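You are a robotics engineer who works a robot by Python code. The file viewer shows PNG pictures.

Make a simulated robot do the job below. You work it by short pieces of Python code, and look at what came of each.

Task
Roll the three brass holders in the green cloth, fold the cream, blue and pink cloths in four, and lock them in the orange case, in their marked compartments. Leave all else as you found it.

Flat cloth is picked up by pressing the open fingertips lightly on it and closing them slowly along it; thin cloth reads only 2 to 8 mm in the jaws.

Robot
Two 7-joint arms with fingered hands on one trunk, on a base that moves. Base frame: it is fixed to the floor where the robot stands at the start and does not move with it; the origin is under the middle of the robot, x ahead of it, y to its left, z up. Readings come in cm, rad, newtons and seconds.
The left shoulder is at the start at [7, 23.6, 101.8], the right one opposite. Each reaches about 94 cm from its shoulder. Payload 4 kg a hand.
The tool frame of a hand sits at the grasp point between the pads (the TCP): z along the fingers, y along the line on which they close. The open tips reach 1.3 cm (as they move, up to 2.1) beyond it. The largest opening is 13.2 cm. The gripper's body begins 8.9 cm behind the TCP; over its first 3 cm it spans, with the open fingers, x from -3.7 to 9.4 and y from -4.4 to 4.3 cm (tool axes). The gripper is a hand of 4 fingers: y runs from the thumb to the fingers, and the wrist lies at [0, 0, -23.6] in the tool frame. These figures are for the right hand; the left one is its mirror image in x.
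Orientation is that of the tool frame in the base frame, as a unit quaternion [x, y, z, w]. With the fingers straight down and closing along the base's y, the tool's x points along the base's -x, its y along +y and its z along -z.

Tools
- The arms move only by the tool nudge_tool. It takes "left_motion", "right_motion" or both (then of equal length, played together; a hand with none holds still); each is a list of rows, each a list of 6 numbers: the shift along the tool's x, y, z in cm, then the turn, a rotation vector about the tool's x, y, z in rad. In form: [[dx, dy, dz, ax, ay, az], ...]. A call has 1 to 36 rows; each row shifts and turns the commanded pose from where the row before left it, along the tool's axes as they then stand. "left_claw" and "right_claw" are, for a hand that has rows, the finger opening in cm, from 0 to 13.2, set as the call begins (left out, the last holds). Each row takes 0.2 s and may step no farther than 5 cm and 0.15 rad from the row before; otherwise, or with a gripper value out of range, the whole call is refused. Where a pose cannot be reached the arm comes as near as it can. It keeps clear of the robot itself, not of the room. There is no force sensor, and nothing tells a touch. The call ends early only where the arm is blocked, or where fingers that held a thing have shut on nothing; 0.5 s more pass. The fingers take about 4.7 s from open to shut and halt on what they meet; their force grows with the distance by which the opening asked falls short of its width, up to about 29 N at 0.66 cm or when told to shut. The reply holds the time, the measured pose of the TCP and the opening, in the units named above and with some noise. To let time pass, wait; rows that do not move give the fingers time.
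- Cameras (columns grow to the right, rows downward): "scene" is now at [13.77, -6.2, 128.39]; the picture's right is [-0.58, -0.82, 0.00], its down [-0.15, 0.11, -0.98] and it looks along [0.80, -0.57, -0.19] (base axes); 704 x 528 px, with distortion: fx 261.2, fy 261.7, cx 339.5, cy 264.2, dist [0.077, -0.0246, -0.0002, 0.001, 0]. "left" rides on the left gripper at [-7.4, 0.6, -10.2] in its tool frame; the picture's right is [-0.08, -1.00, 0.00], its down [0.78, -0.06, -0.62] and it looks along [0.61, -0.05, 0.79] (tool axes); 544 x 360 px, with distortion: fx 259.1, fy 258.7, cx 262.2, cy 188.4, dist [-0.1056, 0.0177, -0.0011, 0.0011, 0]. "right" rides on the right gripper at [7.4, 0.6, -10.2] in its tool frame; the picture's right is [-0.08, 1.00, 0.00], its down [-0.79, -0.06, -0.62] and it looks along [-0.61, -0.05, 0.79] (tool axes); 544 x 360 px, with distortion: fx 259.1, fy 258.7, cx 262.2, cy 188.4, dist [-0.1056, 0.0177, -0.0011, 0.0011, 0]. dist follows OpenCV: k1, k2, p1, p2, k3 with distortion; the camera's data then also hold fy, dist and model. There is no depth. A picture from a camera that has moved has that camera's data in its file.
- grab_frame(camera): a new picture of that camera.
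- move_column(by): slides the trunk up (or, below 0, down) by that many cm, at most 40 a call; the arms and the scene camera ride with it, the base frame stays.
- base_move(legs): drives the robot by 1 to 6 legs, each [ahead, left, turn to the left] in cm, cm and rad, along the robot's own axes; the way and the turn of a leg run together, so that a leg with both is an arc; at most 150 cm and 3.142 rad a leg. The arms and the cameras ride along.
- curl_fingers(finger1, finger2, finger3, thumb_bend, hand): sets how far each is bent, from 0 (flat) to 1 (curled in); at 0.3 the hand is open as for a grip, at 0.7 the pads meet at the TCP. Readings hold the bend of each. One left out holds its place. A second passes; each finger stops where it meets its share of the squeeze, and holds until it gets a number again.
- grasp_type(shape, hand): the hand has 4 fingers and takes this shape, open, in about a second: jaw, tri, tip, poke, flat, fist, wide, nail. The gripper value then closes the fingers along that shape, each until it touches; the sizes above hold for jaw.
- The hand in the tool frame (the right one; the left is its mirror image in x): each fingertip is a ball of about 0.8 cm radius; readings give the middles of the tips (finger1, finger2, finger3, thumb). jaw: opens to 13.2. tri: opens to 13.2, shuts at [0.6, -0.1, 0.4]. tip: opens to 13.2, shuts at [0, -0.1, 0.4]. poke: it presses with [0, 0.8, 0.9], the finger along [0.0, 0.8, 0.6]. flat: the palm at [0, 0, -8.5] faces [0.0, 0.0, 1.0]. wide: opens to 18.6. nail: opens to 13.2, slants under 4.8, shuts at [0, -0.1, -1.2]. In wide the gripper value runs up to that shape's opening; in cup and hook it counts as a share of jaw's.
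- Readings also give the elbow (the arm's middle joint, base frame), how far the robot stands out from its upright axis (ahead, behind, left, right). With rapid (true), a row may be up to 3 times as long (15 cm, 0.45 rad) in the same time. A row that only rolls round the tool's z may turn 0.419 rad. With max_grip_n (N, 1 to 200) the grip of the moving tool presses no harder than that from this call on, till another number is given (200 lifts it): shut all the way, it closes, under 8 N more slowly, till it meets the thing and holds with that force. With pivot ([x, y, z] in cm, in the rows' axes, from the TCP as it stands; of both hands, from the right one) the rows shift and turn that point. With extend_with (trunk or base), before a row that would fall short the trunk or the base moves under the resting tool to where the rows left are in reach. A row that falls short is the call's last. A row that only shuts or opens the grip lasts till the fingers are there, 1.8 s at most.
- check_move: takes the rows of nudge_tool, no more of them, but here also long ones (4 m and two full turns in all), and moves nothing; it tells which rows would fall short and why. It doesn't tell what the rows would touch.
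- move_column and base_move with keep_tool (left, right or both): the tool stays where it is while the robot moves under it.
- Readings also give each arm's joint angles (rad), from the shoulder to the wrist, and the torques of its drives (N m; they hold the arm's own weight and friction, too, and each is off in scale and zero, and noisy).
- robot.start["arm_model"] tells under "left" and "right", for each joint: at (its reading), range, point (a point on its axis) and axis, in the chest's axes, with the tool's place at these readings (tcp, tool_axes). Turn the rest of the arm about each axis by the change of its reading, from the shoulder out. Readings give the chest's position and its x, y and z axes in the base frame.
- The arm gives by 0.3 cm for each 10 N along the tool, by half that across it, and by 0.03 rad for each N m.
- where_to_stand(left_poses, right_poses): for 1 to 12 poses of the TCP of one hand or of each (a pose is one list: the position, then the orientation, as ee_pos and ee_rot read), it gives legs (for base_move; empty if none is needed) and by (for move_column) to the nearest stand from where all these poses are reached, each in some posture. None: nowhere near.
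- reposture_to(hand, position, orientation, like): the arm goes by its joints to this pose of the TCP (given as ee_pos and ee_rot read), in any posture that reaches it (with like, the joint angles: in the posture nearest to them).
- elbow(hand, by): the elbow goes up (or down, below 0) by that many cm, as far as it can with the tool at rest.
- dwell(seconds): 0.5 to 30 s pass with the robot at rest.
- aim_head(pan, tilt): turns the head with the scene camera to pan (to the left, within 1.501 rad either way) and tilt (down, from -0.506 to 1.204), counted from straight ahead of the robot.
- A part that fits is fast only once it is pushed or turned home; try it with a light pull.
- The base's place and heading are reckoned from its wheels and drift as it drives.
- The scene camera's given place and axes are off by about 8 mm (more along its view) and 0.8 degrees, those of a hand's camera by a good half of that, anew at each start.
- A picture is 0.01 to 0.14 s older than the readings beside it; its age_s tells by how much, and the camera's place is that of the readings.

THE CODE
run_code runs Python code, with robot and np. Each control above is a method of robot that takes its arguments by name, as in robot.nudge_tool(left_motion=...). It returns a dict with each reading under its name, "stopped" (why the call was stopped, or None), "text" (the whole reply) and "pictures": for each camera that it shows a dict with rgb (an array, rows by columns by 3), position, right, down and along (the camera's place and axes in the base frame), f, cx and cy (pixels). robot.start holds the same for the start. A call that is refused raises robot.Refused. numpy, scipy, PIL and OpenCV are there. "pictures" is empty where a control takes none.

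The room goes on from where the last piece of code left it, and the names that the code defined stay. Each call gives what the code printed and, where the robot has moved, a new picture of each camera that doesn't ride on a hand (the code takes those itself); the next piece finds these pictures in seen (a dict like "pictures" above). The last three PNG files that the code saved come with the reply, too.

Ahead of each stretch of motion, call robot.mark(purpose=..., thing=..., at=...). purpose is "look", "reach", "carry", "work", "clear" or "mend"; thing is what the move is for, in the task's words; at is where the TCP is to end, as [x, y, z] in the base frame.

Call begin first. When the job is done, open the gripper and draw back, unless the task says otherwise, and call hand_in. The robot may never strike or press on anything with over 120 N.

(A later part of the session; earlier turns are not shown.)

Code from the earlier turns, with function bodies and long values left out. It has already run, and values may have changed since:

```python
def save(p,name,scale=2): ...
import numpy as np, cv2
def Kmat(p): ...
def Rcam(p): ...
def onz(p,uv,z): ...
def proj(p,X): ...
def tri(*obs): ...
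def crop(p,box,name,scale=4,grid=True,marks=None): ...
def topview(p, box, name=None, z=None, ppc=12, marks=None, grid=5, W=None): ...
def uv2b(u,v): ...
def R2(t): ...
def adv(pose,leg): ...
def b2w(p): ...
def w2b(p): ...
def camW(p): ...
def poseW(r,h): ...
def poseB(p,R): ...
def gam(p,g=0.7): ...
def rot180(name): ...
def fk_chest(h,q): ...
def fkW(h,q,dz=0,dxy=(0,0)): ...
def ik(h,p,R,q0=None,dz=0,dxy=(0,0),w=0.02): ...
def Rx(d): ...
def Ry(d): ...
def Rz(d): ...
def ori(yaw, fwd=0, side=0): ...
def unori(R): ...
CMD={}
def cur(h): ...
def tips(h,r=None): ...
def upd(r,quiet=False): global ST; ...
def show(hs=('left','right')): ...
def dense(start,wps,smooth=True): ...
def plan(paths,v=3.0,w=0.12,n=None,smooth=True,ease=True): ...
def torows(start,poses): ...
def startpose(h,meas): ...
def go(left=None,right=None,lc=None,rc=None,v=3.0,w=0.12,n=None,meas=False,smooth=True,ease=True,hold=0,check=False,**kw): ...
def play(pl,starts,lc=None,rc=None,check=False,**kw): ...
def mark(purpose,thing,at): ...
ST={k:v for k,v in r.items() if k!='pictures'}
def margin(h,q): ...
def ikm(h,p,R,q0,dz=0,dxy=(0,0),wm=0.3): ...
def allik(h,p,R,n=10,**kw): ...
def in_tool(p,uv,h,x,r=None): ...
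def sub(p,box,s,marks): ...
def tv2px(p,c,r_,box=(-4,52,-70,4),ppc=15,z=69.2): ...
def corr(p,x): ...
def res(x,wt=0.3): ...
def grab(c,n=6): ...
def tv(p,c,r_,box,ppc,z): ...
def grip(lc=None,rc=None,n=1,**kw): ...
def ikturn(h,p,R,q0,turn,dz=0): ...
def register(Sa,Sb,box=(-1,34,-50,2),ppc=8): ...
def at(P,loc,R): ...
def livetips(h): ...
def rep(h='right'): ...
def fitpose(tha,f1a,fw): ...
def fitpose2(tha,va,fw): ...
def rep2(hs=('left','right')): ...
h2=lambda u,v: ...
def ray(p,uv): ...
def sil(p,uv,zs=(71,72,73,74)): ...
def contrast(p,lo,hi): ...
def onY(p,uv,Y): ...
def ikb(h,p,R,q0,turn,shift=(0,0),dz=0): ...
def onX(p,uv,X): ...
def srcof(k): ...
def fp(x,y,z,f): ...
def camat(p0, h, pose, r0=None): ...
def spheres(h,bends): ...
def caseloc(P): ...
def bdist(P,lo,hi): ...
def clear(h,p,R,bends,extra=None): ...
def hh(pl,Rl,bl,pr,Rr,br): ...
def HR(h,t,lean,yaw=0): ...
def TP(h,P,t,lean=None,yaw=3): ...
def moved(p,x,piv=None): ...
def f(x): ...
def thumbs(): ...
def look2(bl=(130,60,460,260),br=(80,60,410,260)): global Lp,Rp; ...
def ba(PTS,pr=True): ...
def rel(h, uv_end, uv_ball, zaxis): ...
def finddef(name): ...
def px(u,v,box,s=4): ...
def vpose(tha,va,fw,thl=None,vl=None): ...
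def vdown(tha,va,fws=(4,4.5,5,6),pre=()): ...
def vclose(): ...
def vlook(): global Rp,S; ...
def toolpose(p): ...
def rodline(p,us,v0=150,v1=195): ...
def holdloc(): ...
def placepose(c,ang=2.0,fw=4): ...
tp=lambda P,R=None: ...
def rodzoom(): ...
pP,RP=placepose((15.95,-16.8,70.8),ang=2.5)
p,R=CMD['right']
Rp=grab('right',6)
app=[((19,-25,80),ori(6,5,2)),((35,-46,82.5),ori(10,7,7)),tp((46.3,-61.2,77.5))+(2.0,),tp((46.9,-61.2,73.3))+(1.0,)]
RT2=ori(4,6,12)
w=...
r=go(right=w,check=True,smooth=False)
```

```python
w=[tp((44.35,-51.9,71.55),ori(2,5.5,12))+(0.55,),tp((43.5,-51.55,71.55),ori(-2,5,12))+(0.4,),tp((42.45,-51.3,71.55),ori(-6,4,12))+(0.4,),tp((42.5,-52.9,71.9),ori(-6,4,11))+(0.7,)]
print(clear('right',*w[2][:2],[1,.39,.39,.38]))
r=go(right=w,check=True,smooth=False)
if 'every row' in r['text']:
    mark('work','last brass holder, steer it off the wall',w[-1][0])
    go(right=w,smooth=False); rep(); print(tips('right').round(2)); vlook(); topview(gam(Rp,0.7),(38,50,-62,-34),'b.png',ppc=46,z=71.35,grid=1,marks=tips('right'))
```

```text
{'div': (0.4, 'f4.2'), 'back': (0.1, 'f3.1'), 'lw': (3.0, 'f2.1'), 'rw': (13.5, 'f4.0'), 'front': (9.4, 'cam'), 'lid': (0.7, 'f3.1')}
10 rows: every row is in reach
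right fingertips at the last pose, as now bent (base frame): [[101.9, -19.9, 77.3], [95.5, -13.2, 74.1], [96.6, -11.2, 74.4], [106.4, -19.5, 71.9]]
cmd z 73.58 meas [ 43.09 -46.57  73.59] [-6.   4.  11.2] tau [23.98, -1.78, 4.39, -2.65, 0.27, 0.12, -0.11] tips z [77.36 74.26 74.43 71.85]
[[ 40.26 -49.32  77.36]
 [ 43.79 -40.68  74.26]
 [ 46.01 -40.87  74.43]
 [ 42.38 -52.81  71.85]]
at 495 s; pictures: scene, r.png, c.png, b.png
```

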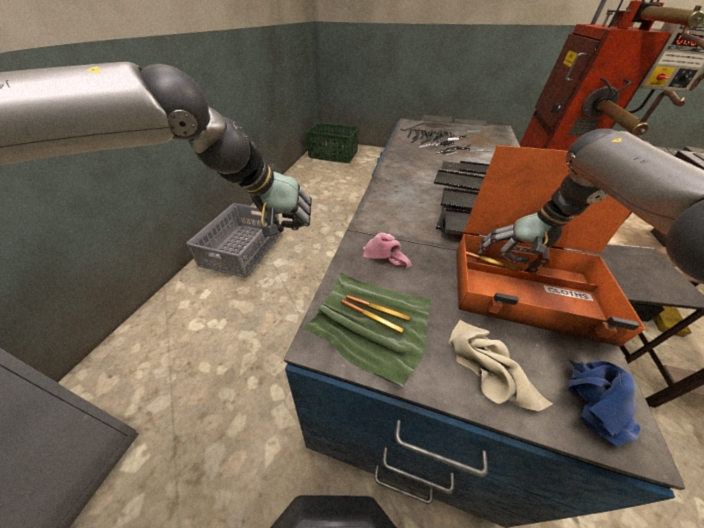

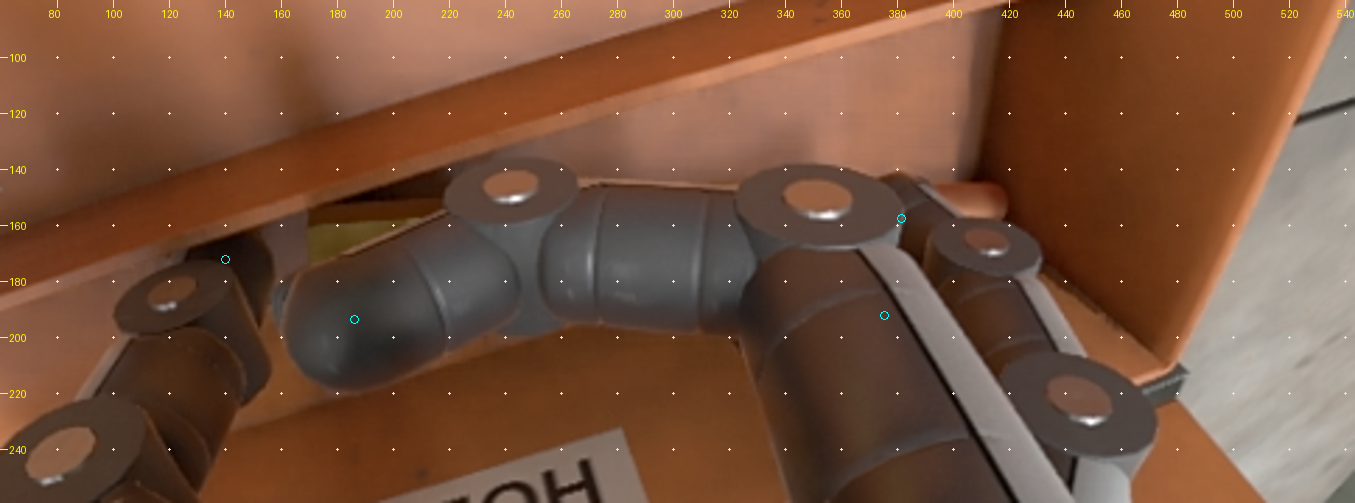

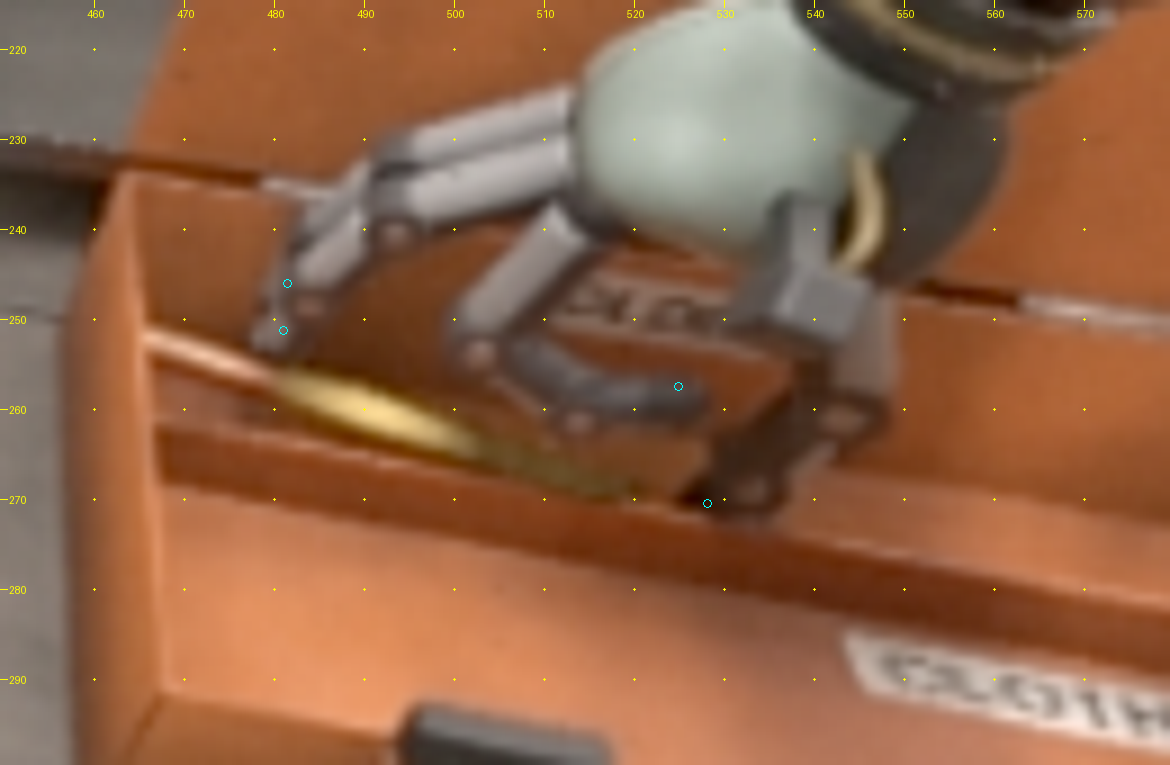

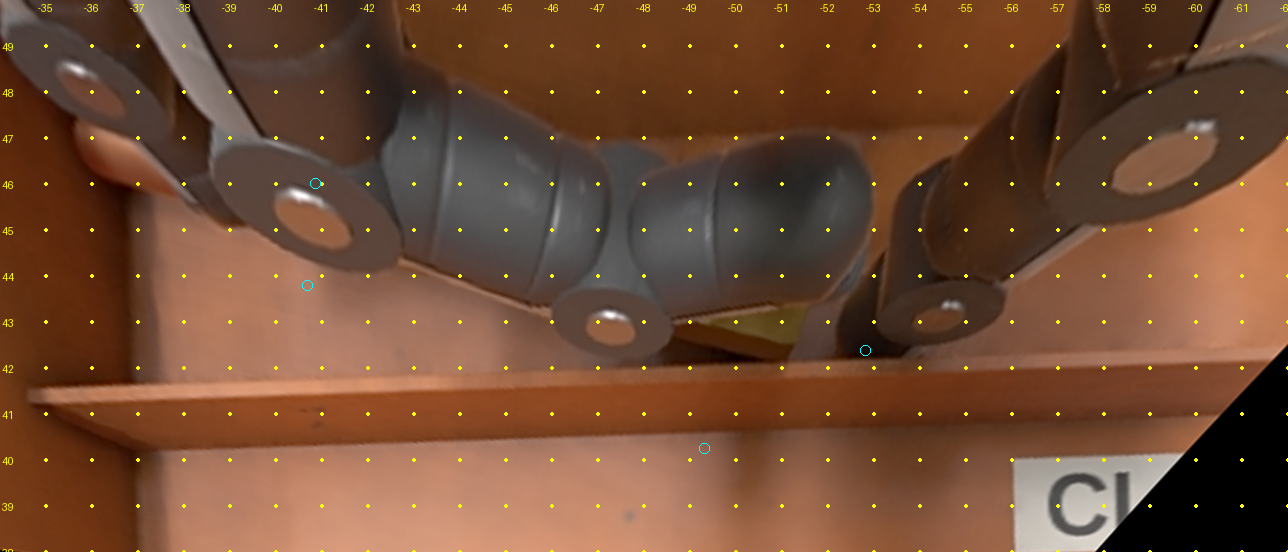

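```python
THL=np.array([0.0,-6.5,0.4]); VL=np.array([-1.12,5.9,0.5])
for fw in (4,5,6):
    w=[vpose((42.5,-53.15,71.9),(45.3,-41.05,73.0),fw)+(0.7,),vpose((42.5,-53.15,71.6),(45.35,-41.05,72.2),fw)+(0.35,),vpose((42.45,-53.15,71.5),(45.25,-41.05,71.45),fw)+(0.3,),vpose((42.35,-54.65,71.5),(44.75,-42.5,71.3),fw)+(0.35,)]
    r=go(right=w,check=True,smooth=False)
    if 'every row' in r['text']:
        mark('reach','last brass holder',w[-1][0])
        go(right=w,smooth=False); rep(); print(tips('right').round(2),ST['right_fingertips']); vlook(); rodzoom(); break
```

```text
10 rows: every row is in reach
right fingertips at the last pose, as now bent (base frame): [[102.5, -20.3, 76.0], [96.9, -14.0, 71.1], [97.9, -12.0, 71.3], [107.6, -20.2, 71.4]]
cmd z 71.80 meas [ 42.98 -48.11  71.97] [-6.1  4.4 -0.8] tau [20.4, -1.42, 1.98, -3.11, -0.39, -0.25, -0.14] tips z [76.21 71.43 71.67 71.55]
[[ 40.12 -50.01  76.21]
 [ 43.55 -42.24  71.43]
 [ 45.88 -42.46  71.67]
 [ 42.26 -54.57  71.55]] [[2.31, -2.22, -4.42], [0.09, 5.9, 0.5], [-2.26, 5.92, 0.44], [0.07, -6.5, 0.45]]
at 497 s; pictures: scene, r.png, c.png, a.png
```

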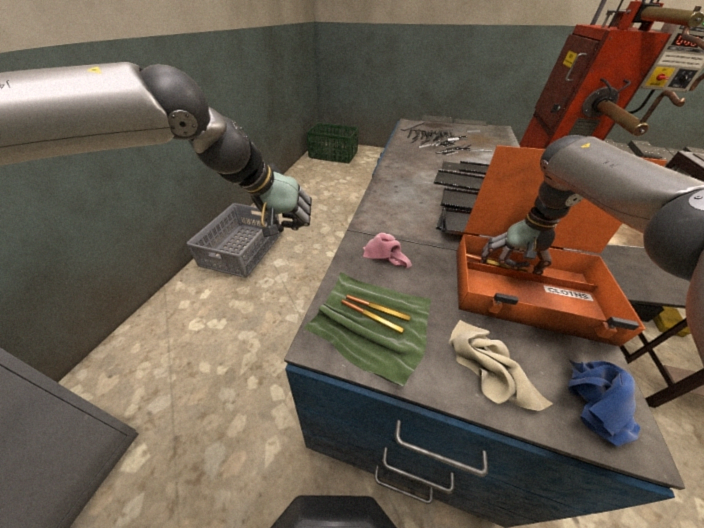

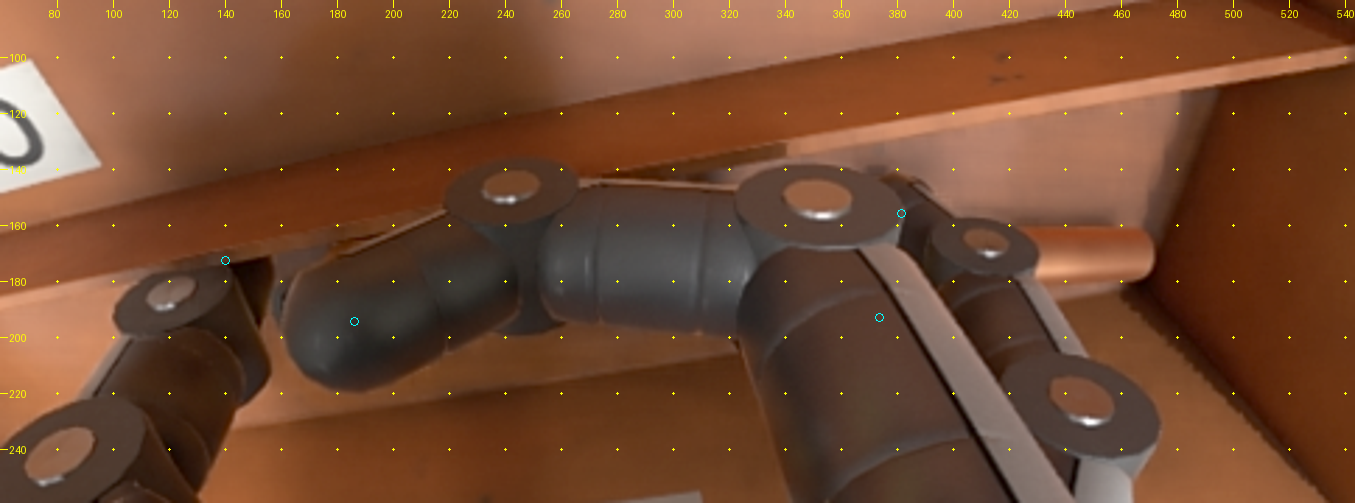

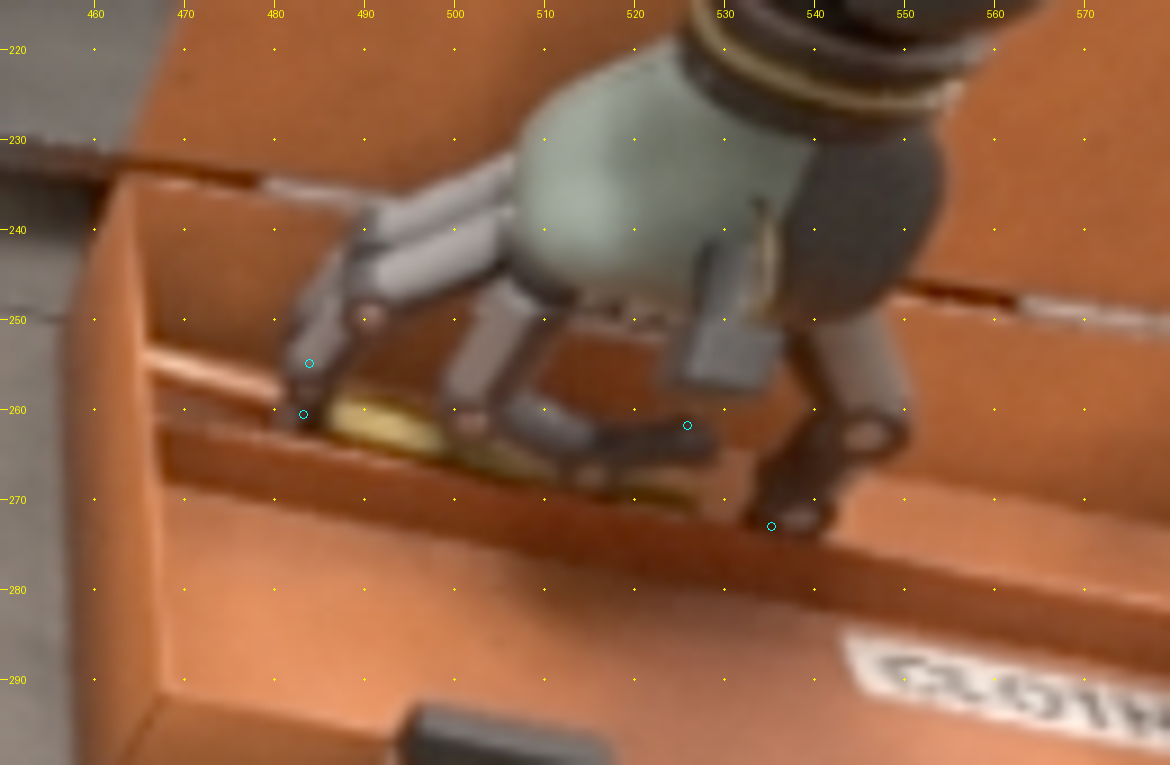

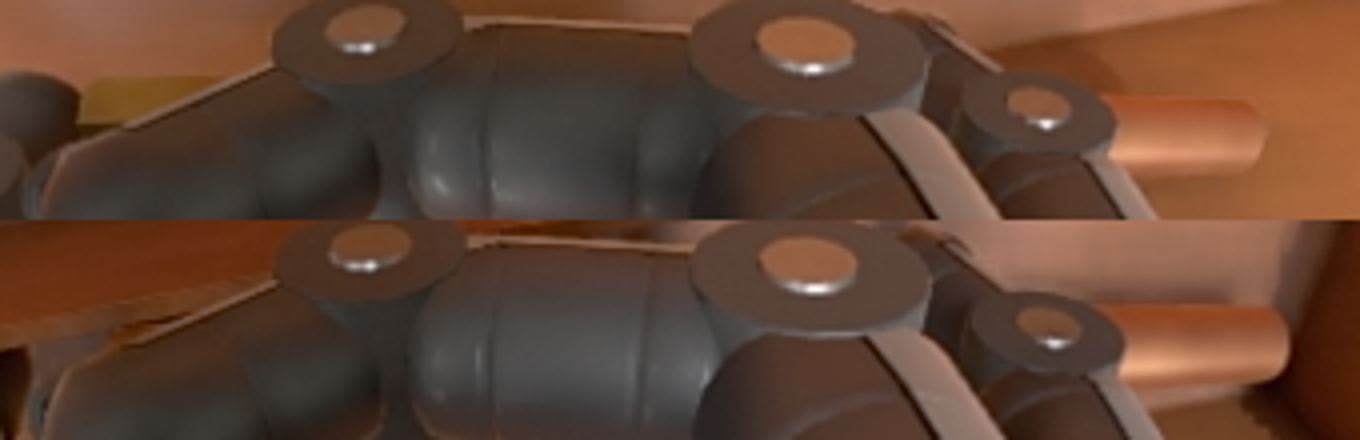

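```python
go(right=[vpose((42.8,-54.7,71.45),(44.75,-42.55,71.2),4.3)],n=2,ease=False); rep()
upd(robot.curl_fingers(finger2=0.455,finger3=0.455,thumb_bend=0.52,hand='right')); print(ST['right_fingertips'])
upd(robot.dwell(seconds=1.5)); print(ST['right_fingertips'],ST['right_bend']); rep()
T=np.array(ST['right_fingertips']); span=T[1:3,1]-T[3,1]; print('span',span)
if 10.4<span.min() and span.max()<11.2:
    p,R=CMD['right']; mark('carry','last brass holder',p+[0,0,3])
    go(right=[(p+[0,-0.2,0.9],R,0.25),(p+[0,-0.5,2.8],R,0.5)]); rep(); print(ST['right_fingertips'],ST['right_bend'])
vlook()
```

```text
cmd z 71.73 meas [ 43.18 -48.21  71.94] [-4.1  4.5 -0.9] tau [20.67, -1.59, 3.3, -3.07, 0.14, -0.21, -0.15] tips z [76.19 71.22 71.54 71.81]
[[2.31, -2.22, -4.42], [-0.07, 5.99, 0.5], [-2.33, 5.91, 0.43], [-0.03, -5.13, 0.58]]
[[2.31, -2.22, -4.42], [-0.03, 6.37, 0.53], [-2.31, 6.35, 0.44], [-0.01, -4.54, 0.34]] [1.0, 0.36, 0.36, 0.48]
cmd z 71.73 meas [ 43.19 -48.27  71.89] [-4.2  4.4 -1.3] tau [21.29, -2.82, 3.57, -2.77, 0.2, 0.23, -0.18] tips z [76.15 71.26 71.53 71.63]
span [10.91 10.89]
cmd z 74.53 meas [ 43.13 -48.78  74.48] [-4.2  4.2 -1.6] tau [24.6, -2.93, 3.28, -4.32, 0.11, 0.06, -0.16] tips z [78.76 73.87 74.08 74.18]
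[[2.31, -2.22, -4.42], [-0.06, 6.5, 0.47], [-2.31, 6.35, 0.44], [-0.05, -4.38, 0.4]] [1.0, 0.36, 0.36, 0.48]
at 503 s; pictures: scene, r.png, c.png
```

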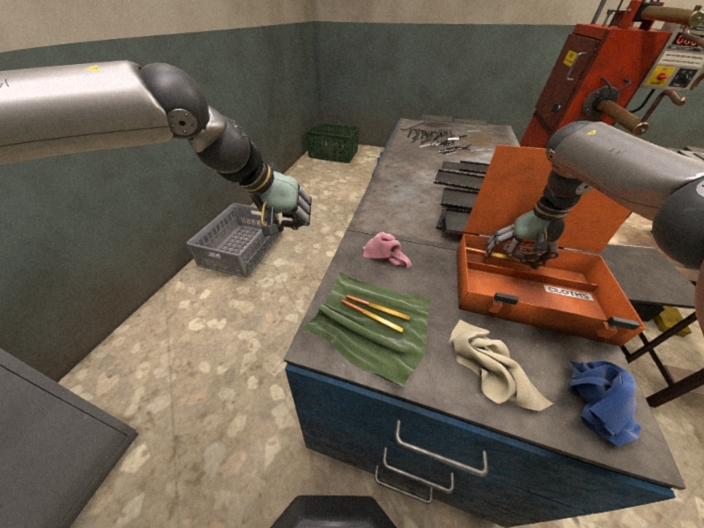

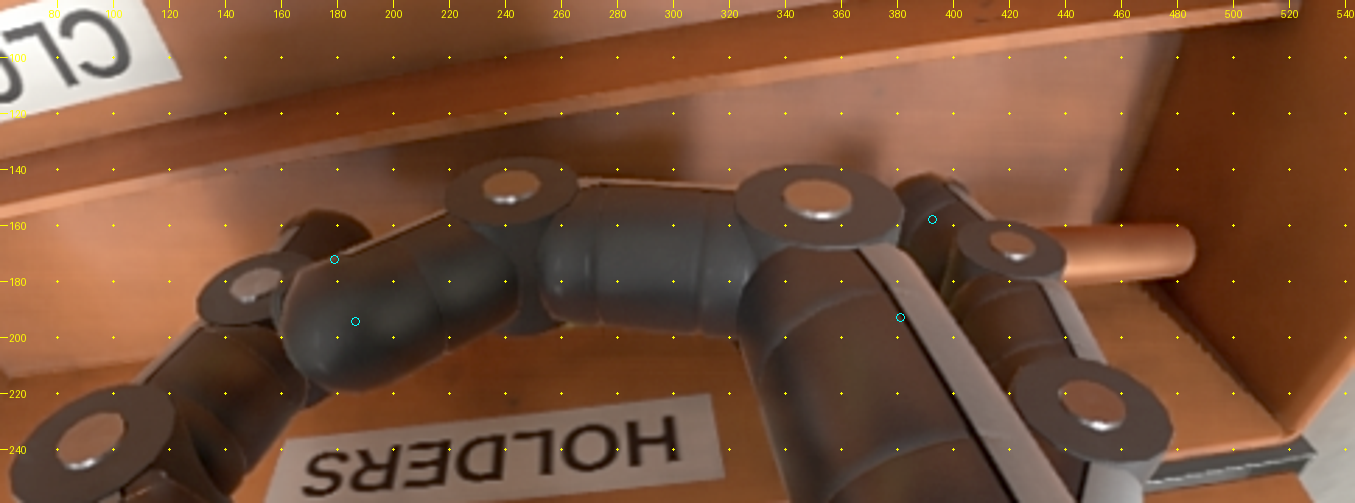

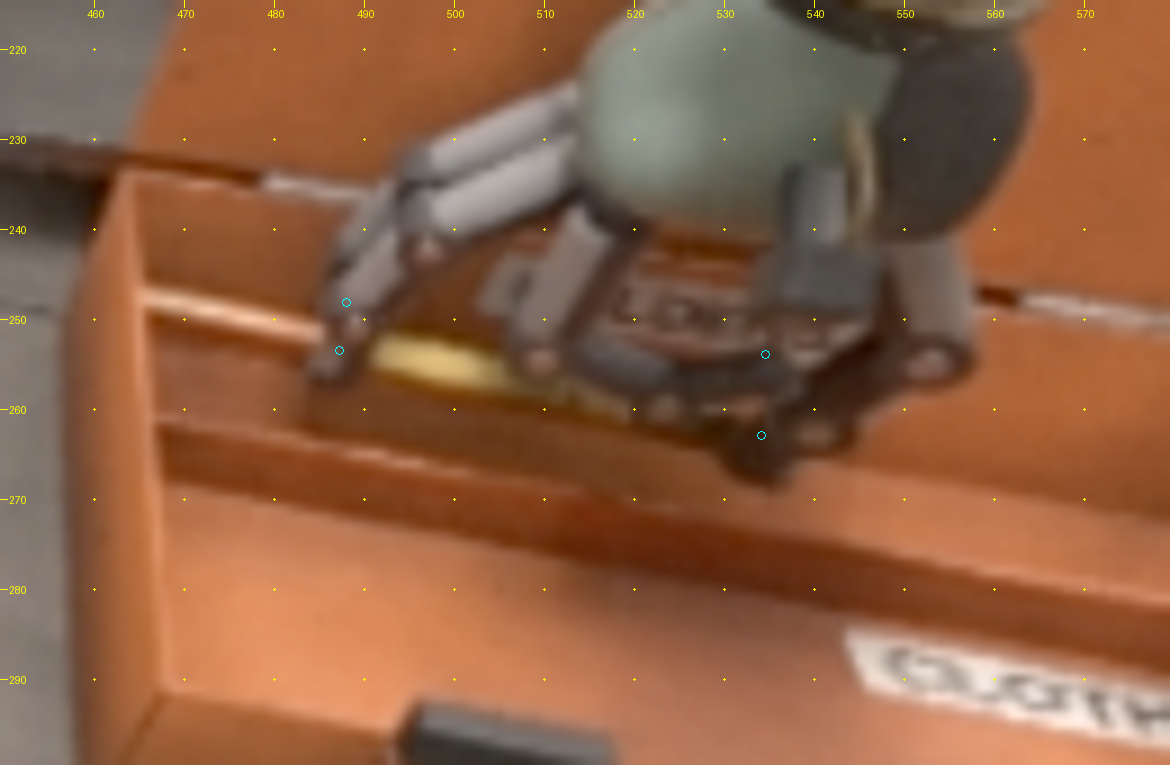

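```python
S=grab('scene',10); topview(gam(S,0.75),(0,32,-34,0),'a.png',ppc=30,z=70.8,grid=2)
pP,RP=placepose((12.9,-16.6,70.9),ang=12); print(pP,unori(RP))
path=[((41.8,-49.3,79.0),ori(-4,5,-1),1.4),((33,-42,80.8),ori(-4,5,0)),((17.0,-26,78),RP),(pP+[0,0,2.8],RP,1.4)]
r=go(right=path,v=2.2,check=True)
if 'every row' in r['text']:
    mark('carry','last brass holder onto the green cloth',pP)
    go(right=path,v=2.2); rep(); print(ST['right_fingertips'])
    Rp=grab('right',6); topview(gam(Rp,0.8),(6,24,-30,-3),'b.png',ppc=46,z=70.8,grid=1,marks=tips('right'))
```

```text
[ 11.49 -20.62  71.34] [-6.   4.  -0.6]
27 rows: every row is in reach
right fingertips at the last pose, as now bent (base frame): [[64.6, -38.1, 78.2], [58.4, -31.5, 73.4], [59.6, -29.6, 73.7], [67.9, -36.9, 73.5]]
cmd z 74.14 meas [ 11.41 -20.61  73.94] [-5.7  4.  -0.6] tau [18.03, -0.05, 7.95, -2.37, 0.07, -0.08, -0.14] tips z [78.2  73.45 73.64 73.56]
[[2.31, -2.22, -4.42], [-0.06, 6.5, 0.47], [-2.31, 6.35, 0.44], [-0.05, -4.38, 0.4]]
at 509 s; pictures: scene, a.png, b.png
```

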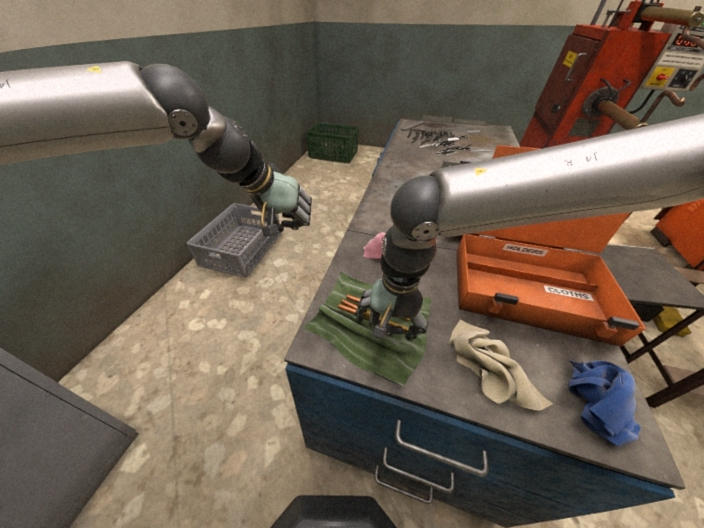

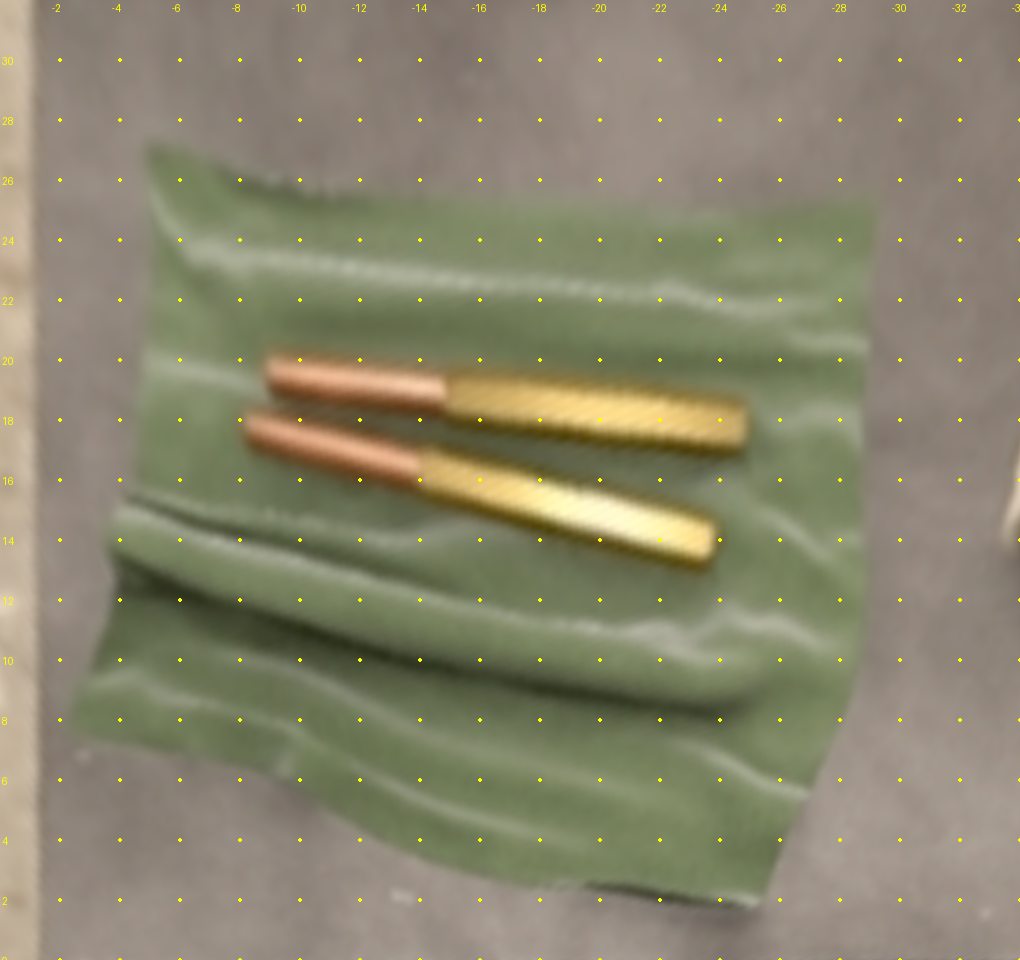

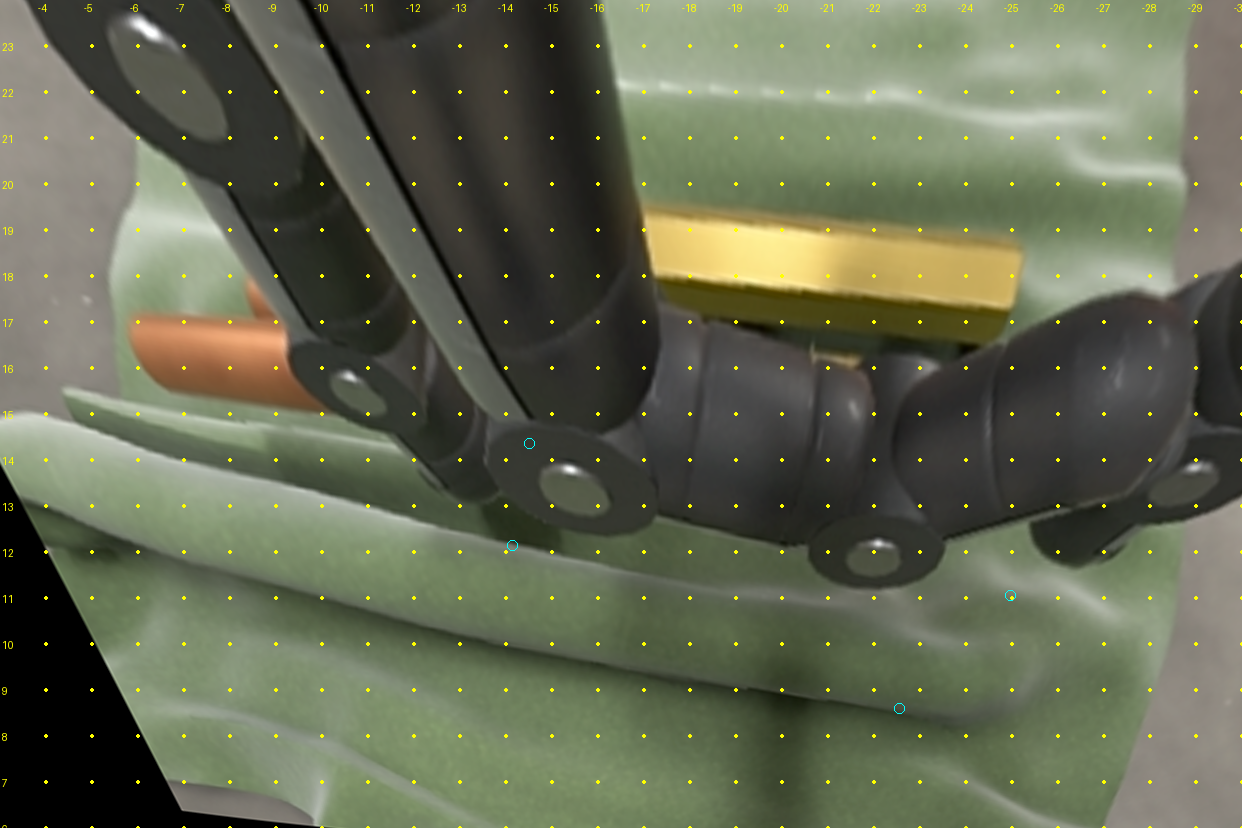

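```python
p1,R1=placepose((12.9,-16.6,71.15),ang=12); p2,R2_=placepose((14.25,-16.7,70.95),ang=4)
mark('carry','last brass holder onto the green cloth',p2)
go(right=[(p1,R1,0.7),(p2+[0,0,0.1],R2_,0.4),(p2+[0,0,-0.1],R2_,0.2)],w=0.04); rep(); print(ST['right_fingertips'])
mark('clear','last brass holder',p2+[0,0,3])
upd(robot.curl_fingers(finger2=0.32,finger3=0.32,thumb_bend=0.38,hand='right')); print(ST['right_fingertips'])
p,R=CMD['right']; go(right=[(p+[0.1,0.0,0.5],R,0.25),(p+[0.4,0.0,3.5],R,0.9)],ease=False); rep()
Rp=grab('right',6); topview(gam(Rp,0.8),(6,24,-30,-3),'b.png',ppc=46,z=70.8,grid=1,marks=tips('right'))
```

```text
cmd z 71.29 meas [ 13.35 -20.9   71.15] [ 2.2  4.5 -0.2] tau [18.5, 0.02, 7.87, -1.58, 0.1, -0.13, -0.1] tips z [75.39 70.64 70.85 70.78]
[[2.31, -2.22, -4.42], [-0.06, 6.5, 0.47], [-2.31, 6.35, 0.44], [-0.05, -4.38, 0.4]]
[[2.31, -2.22, -4.42], [-0.05, 7.05, 0.5], [-2.33, 7.06, 0.37], [0.05, -5.88, 0.43]]
cmd z 74.79 meas [ 13.7  -20.96  74.64] [ 2.2  4.  -0.1] tau [18.17, -0.59, 7.76, -2.12, -0.01, 0.03, -0.16] tips z [78.9  74.12 74.31 74.27]
at 514 s; pictures: scene, b.png
```

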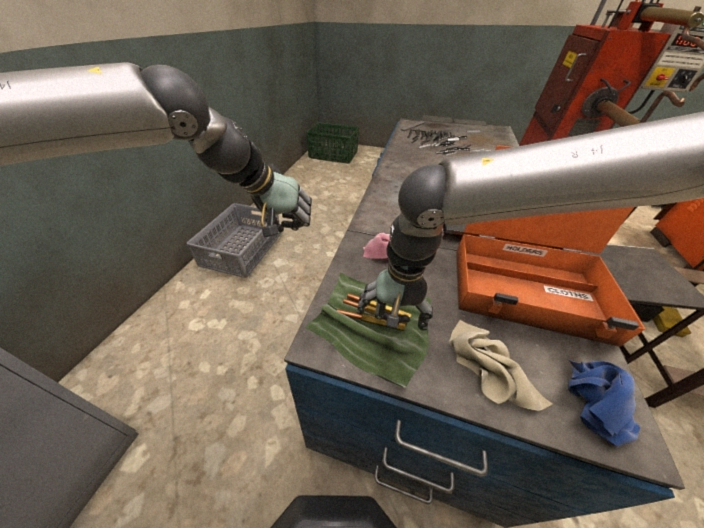

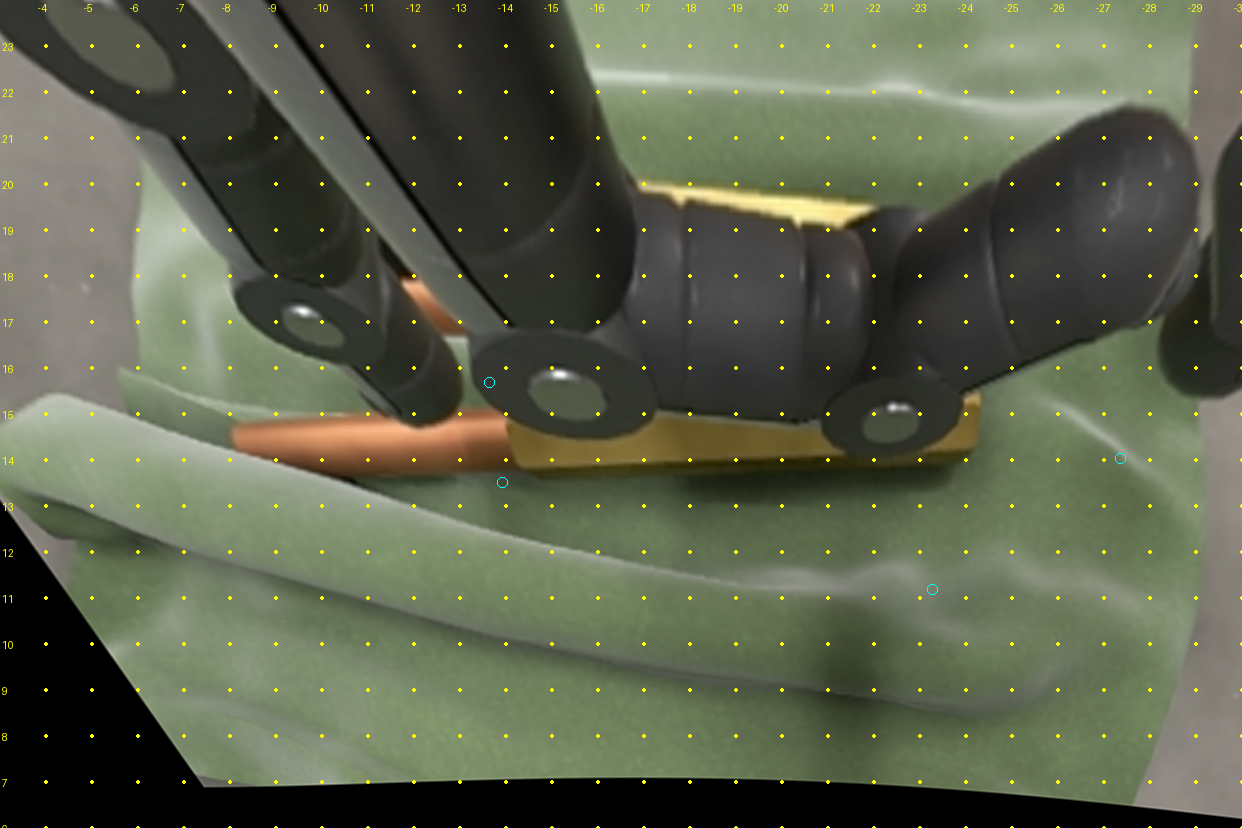

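```python
mark('reach','far hem of the green cloth',[26,-16,71.3])
upd(robot.grasp_type(shape='jaw',hand='left'))
V90=ori(90,-1)
wl=[([25,-0.5,85],ori(140,12,-8)),([26.5,-6.5,78.5],ori(95,0)),([26.8,-8.3,74.5],V90,1.6)]
wr=[([18,-22,78],ori(35,3)),([24,-24.3,77.5],ori(82,0)),([26.0,-24.6,74.5],V90,1.6)]
r=go(left=wl,right=wr,meas=True,check=True)
print(hh(*wl[2][:2],[.6]*4,*wr[2][:2],[.6]*4),hh(*wl[1][:2],[.6]*4,*wr[1][:2],[.6]*4))
if 'every row' in r['text']:
    upd(robot.grasp_type(shape='jaw',hand='right'))
    go(left=wl,right=wr,meas=True,lc=3.2,rc=3.2,v=2.2); show()
    Lp=grab('left',6); Rp=grab('right',6)
    topview(gam(Lp,0.8),(10,32,-22,0),'l.png',ppc=46,z=70.15,grid=1,marks=tips('left')); topview(gam(Rp,0.8),(10,32,-33,-11),'r.png',ppc=46,z=70.15,grid=1,marks=tips('right'))
```

```text
19 rows: every row is in reach
left fingertips at the last pose, as now bent (base frame): [[54.2, -20.7, 73.8], [56.3, -21.6, 73.8], [58.4, -22.6, 73.8], [62.0, -8.7, 74.0]]
right fingertips at the last pose, as now bent (base frame): [[76.5, -21.8, 78.9], [70.6, -29.4, 74.1], [68.5, -28.5, 74.1], [76.2, -17.0, 74.0]]
4.1 6.0
left [26.79 -8.28 74.53] [90.  -0.8  0.1] w 3.26 q [1.927, -0.293, -2.449, 0.834, -0.981, 0.894, -0.625] tau [24.41, 2.87, 2.99, -6.16, 0.04, 0.11, -0.04]
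   tips [[24.39, -6.02, 74.13], [24.46, -8.24, 74.13], [24.45, -10.49, 74.09], [29.28, -8.33, 74.22]] bend [0.61, 0.61, 0.61, 0.6]
right [ 26.   -24.58  74.51] [89.7 -1.1  0. ] w 3.26 q [2.044, 0.422, -2.244, 1.52, -1.127, 0.464, -0.216] tau [21.35, -1.62, 7.13, -3.12, -0.01, 0.01, -0.16]
   tips [[23.66, -26.87, 74.11], [23.7, -24.59, 74.08], [23.57, -22.28, 74.12], [28.58, -24.59, 74.19]] bend [0.61, 0.61, 0.6, 0.6]
t 520.7 chest z 101.8
at 521 s; pictures: scene, l.png, r.png
```

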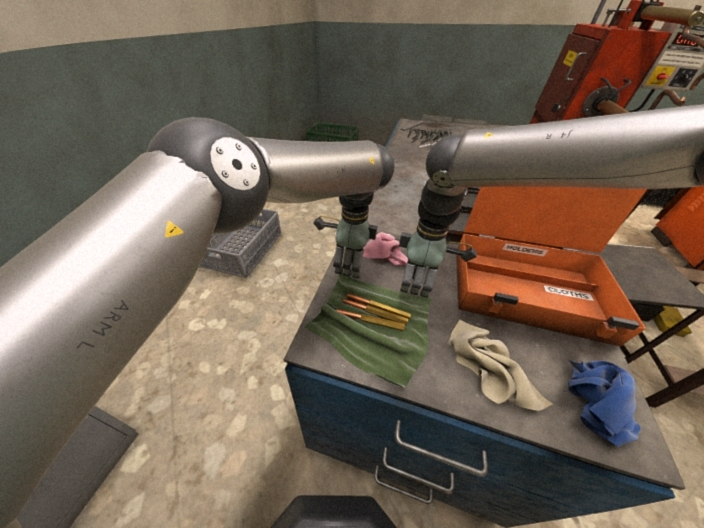

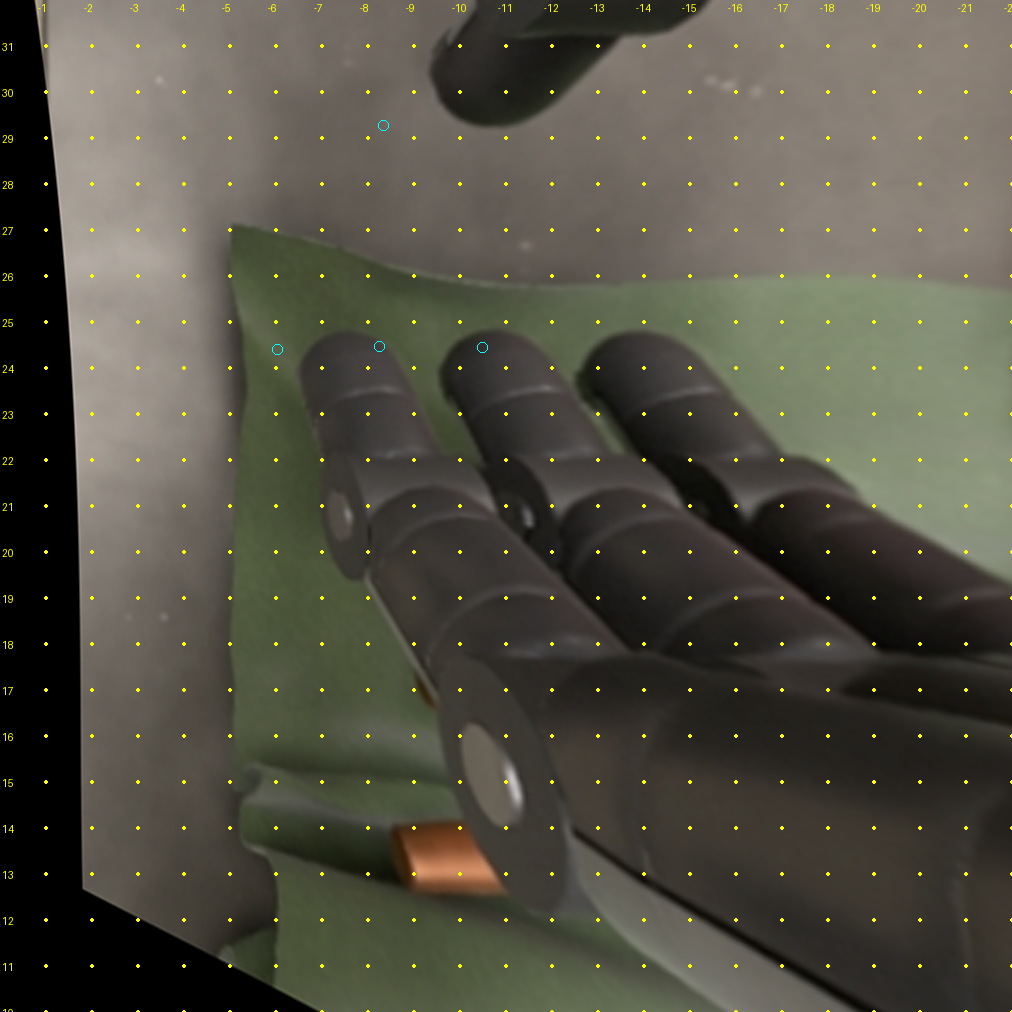

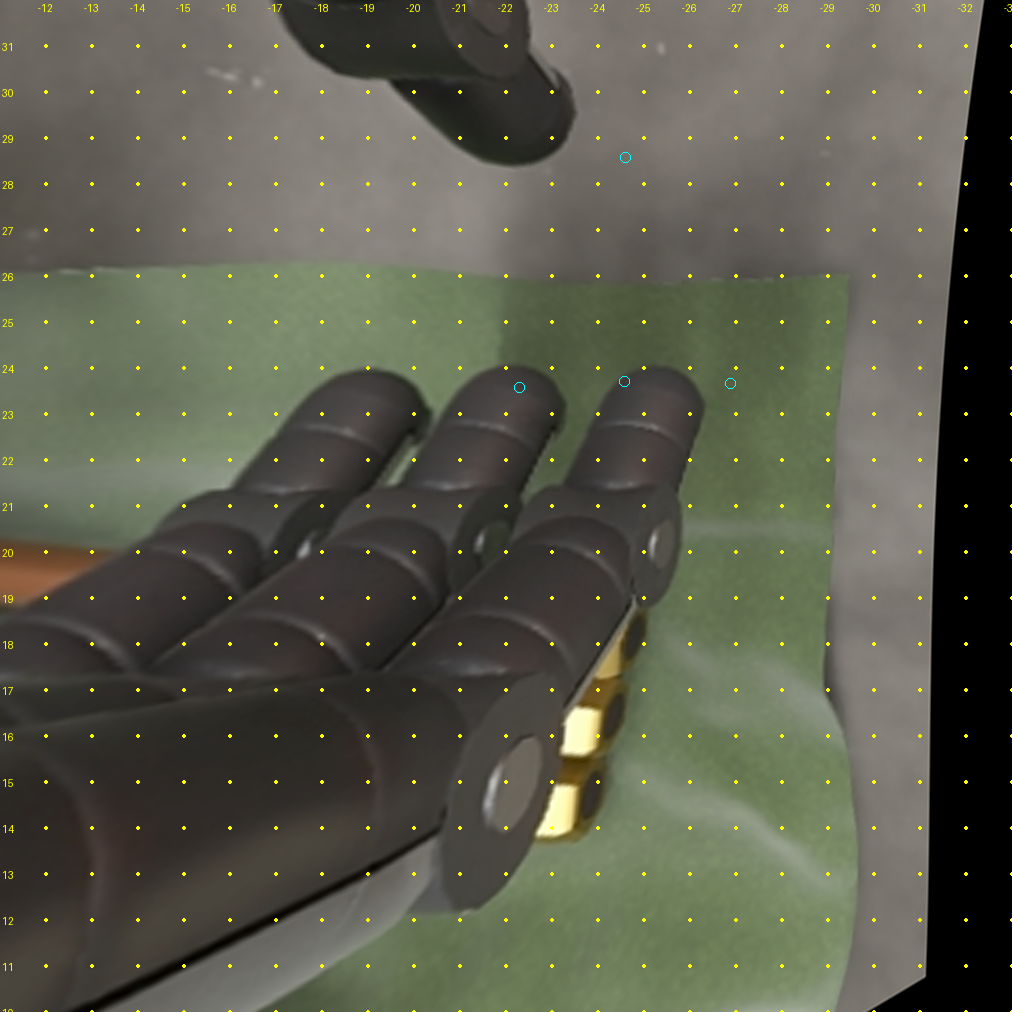

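```python
Rr=ori(90,-3.5)
go(left=[([27.0,-8.3,72.0],Rr,1.0),([27.0,-8.3,71.25],Rr,0.4)],right=[([26.6,-24.6,71.85],Rr,1.0),([26.6,-24.6,71.08],Rr,0.4)]); rep2()
```

```text
left cmd z 71.25 meas [27.1  -8.3  71.49] [90.  -3.3 -0.1] w 3.26 tau [21.3, 2.4, 1.53, -4.87, -0.26, -0.05, 0.06] tips z [71.18 71.19 71.16 71.08]
right cmd z 71.08 meas [ 26.71 -24.61  71.37] [89.7 -3.  -0. ] w 3.26 tau [19.1, -1.25, 6.05, -1.34, 0.22, 0.22, -0.11] tips z [71.06 71.02 71.06 70.94]
at 522 s; pictures: scene
```

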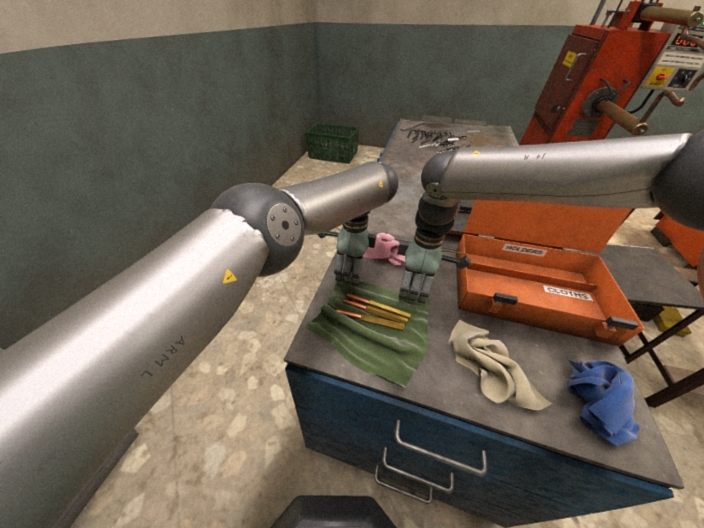

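```python
mark('work','roll the green cloth over the brass holders',[23.5,-16.4,75])
go(left=[([26.0,-8.3,71.3],Rr)],right=[([25.6,-24.6,71.15],Rr)],lc=0,rc=0,n=6,ease=False,hold=3,max_grip_n=25); rep2()
go(left=[([25.4,-8.3,73.0],ori(90,-1)),([23.5,-8.3,75.0],ori(90,3))],right=[([25.0,-24.6,72.9],ori(90,-1)),([23.0,-24.6,74.9],ori(90,3))],v=1.1); show()
Lp=grab('left',6); Rp=grab('right',6); crop(gam(Lp),(0,0,544,360),'l.png',2); crop(gam(Rp),(0,0,544,360),'r.png',2)
S=grab('scene',10); crop(gam(S),(295,240,455,395),'c.png',6)
```

```text
left cmd z 71.30 meas [26.13 -8.25 71.59] [90.1 -3.3 -0.1] w 0.0 tau [19.59, 1.15, 1.54, -3.65, 0.02, 0.06, -0.09] tips z [71.16 70.93 71.15 71.17]
right cmd z 71.15 meas [ 25.68 -24.51  71.44] [89.8 -3.2  0.2] w 0.0 tau [19.18, -1.56, 6.0, -1.8, 0.17, 0.09, -0.15] tips z [71.06 70.83 71.01 71.02]
left [23.45 -8.26 75.01] [89.9  2.9  0.1] w 0.0 q [1.943, -0.086, -2.129, 1.14, -1.143, 0.532, -0.618] tau [22.51, 2.59, 6.32, -4.66, 0.03, 0.03, -0.09]
   tips [[23.17, -5.97, 74.44], [22.73, -8.32, 74.25], [23.07, -10.52, 74.45], [24.09, -8.25, 74.61]] bend [0.72, 0.69, 0.72, 0.7]
right [ 23.02 -24.52  74.88] [89.7  3.2  0.2] w 0.0 q [2.04, 0.508, -2.133, 1.71, -1.187, 0.298, -0.11] tau [20.8, -1.34, 7.83, -2.4, 0.01, -0.05, -0.12]
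   tips [[22.88, -26.81, 74.33], [22.22, -24.5, 74.12], [22.72, -22.26, 74.39], [23.62, -24.52, 74.58]] bend [0.72, 0.69, 0.72, 0.7]
t 526.3 chest z 101.75
at 529 s; pictures: scene, l.png, r.png, c.png
```

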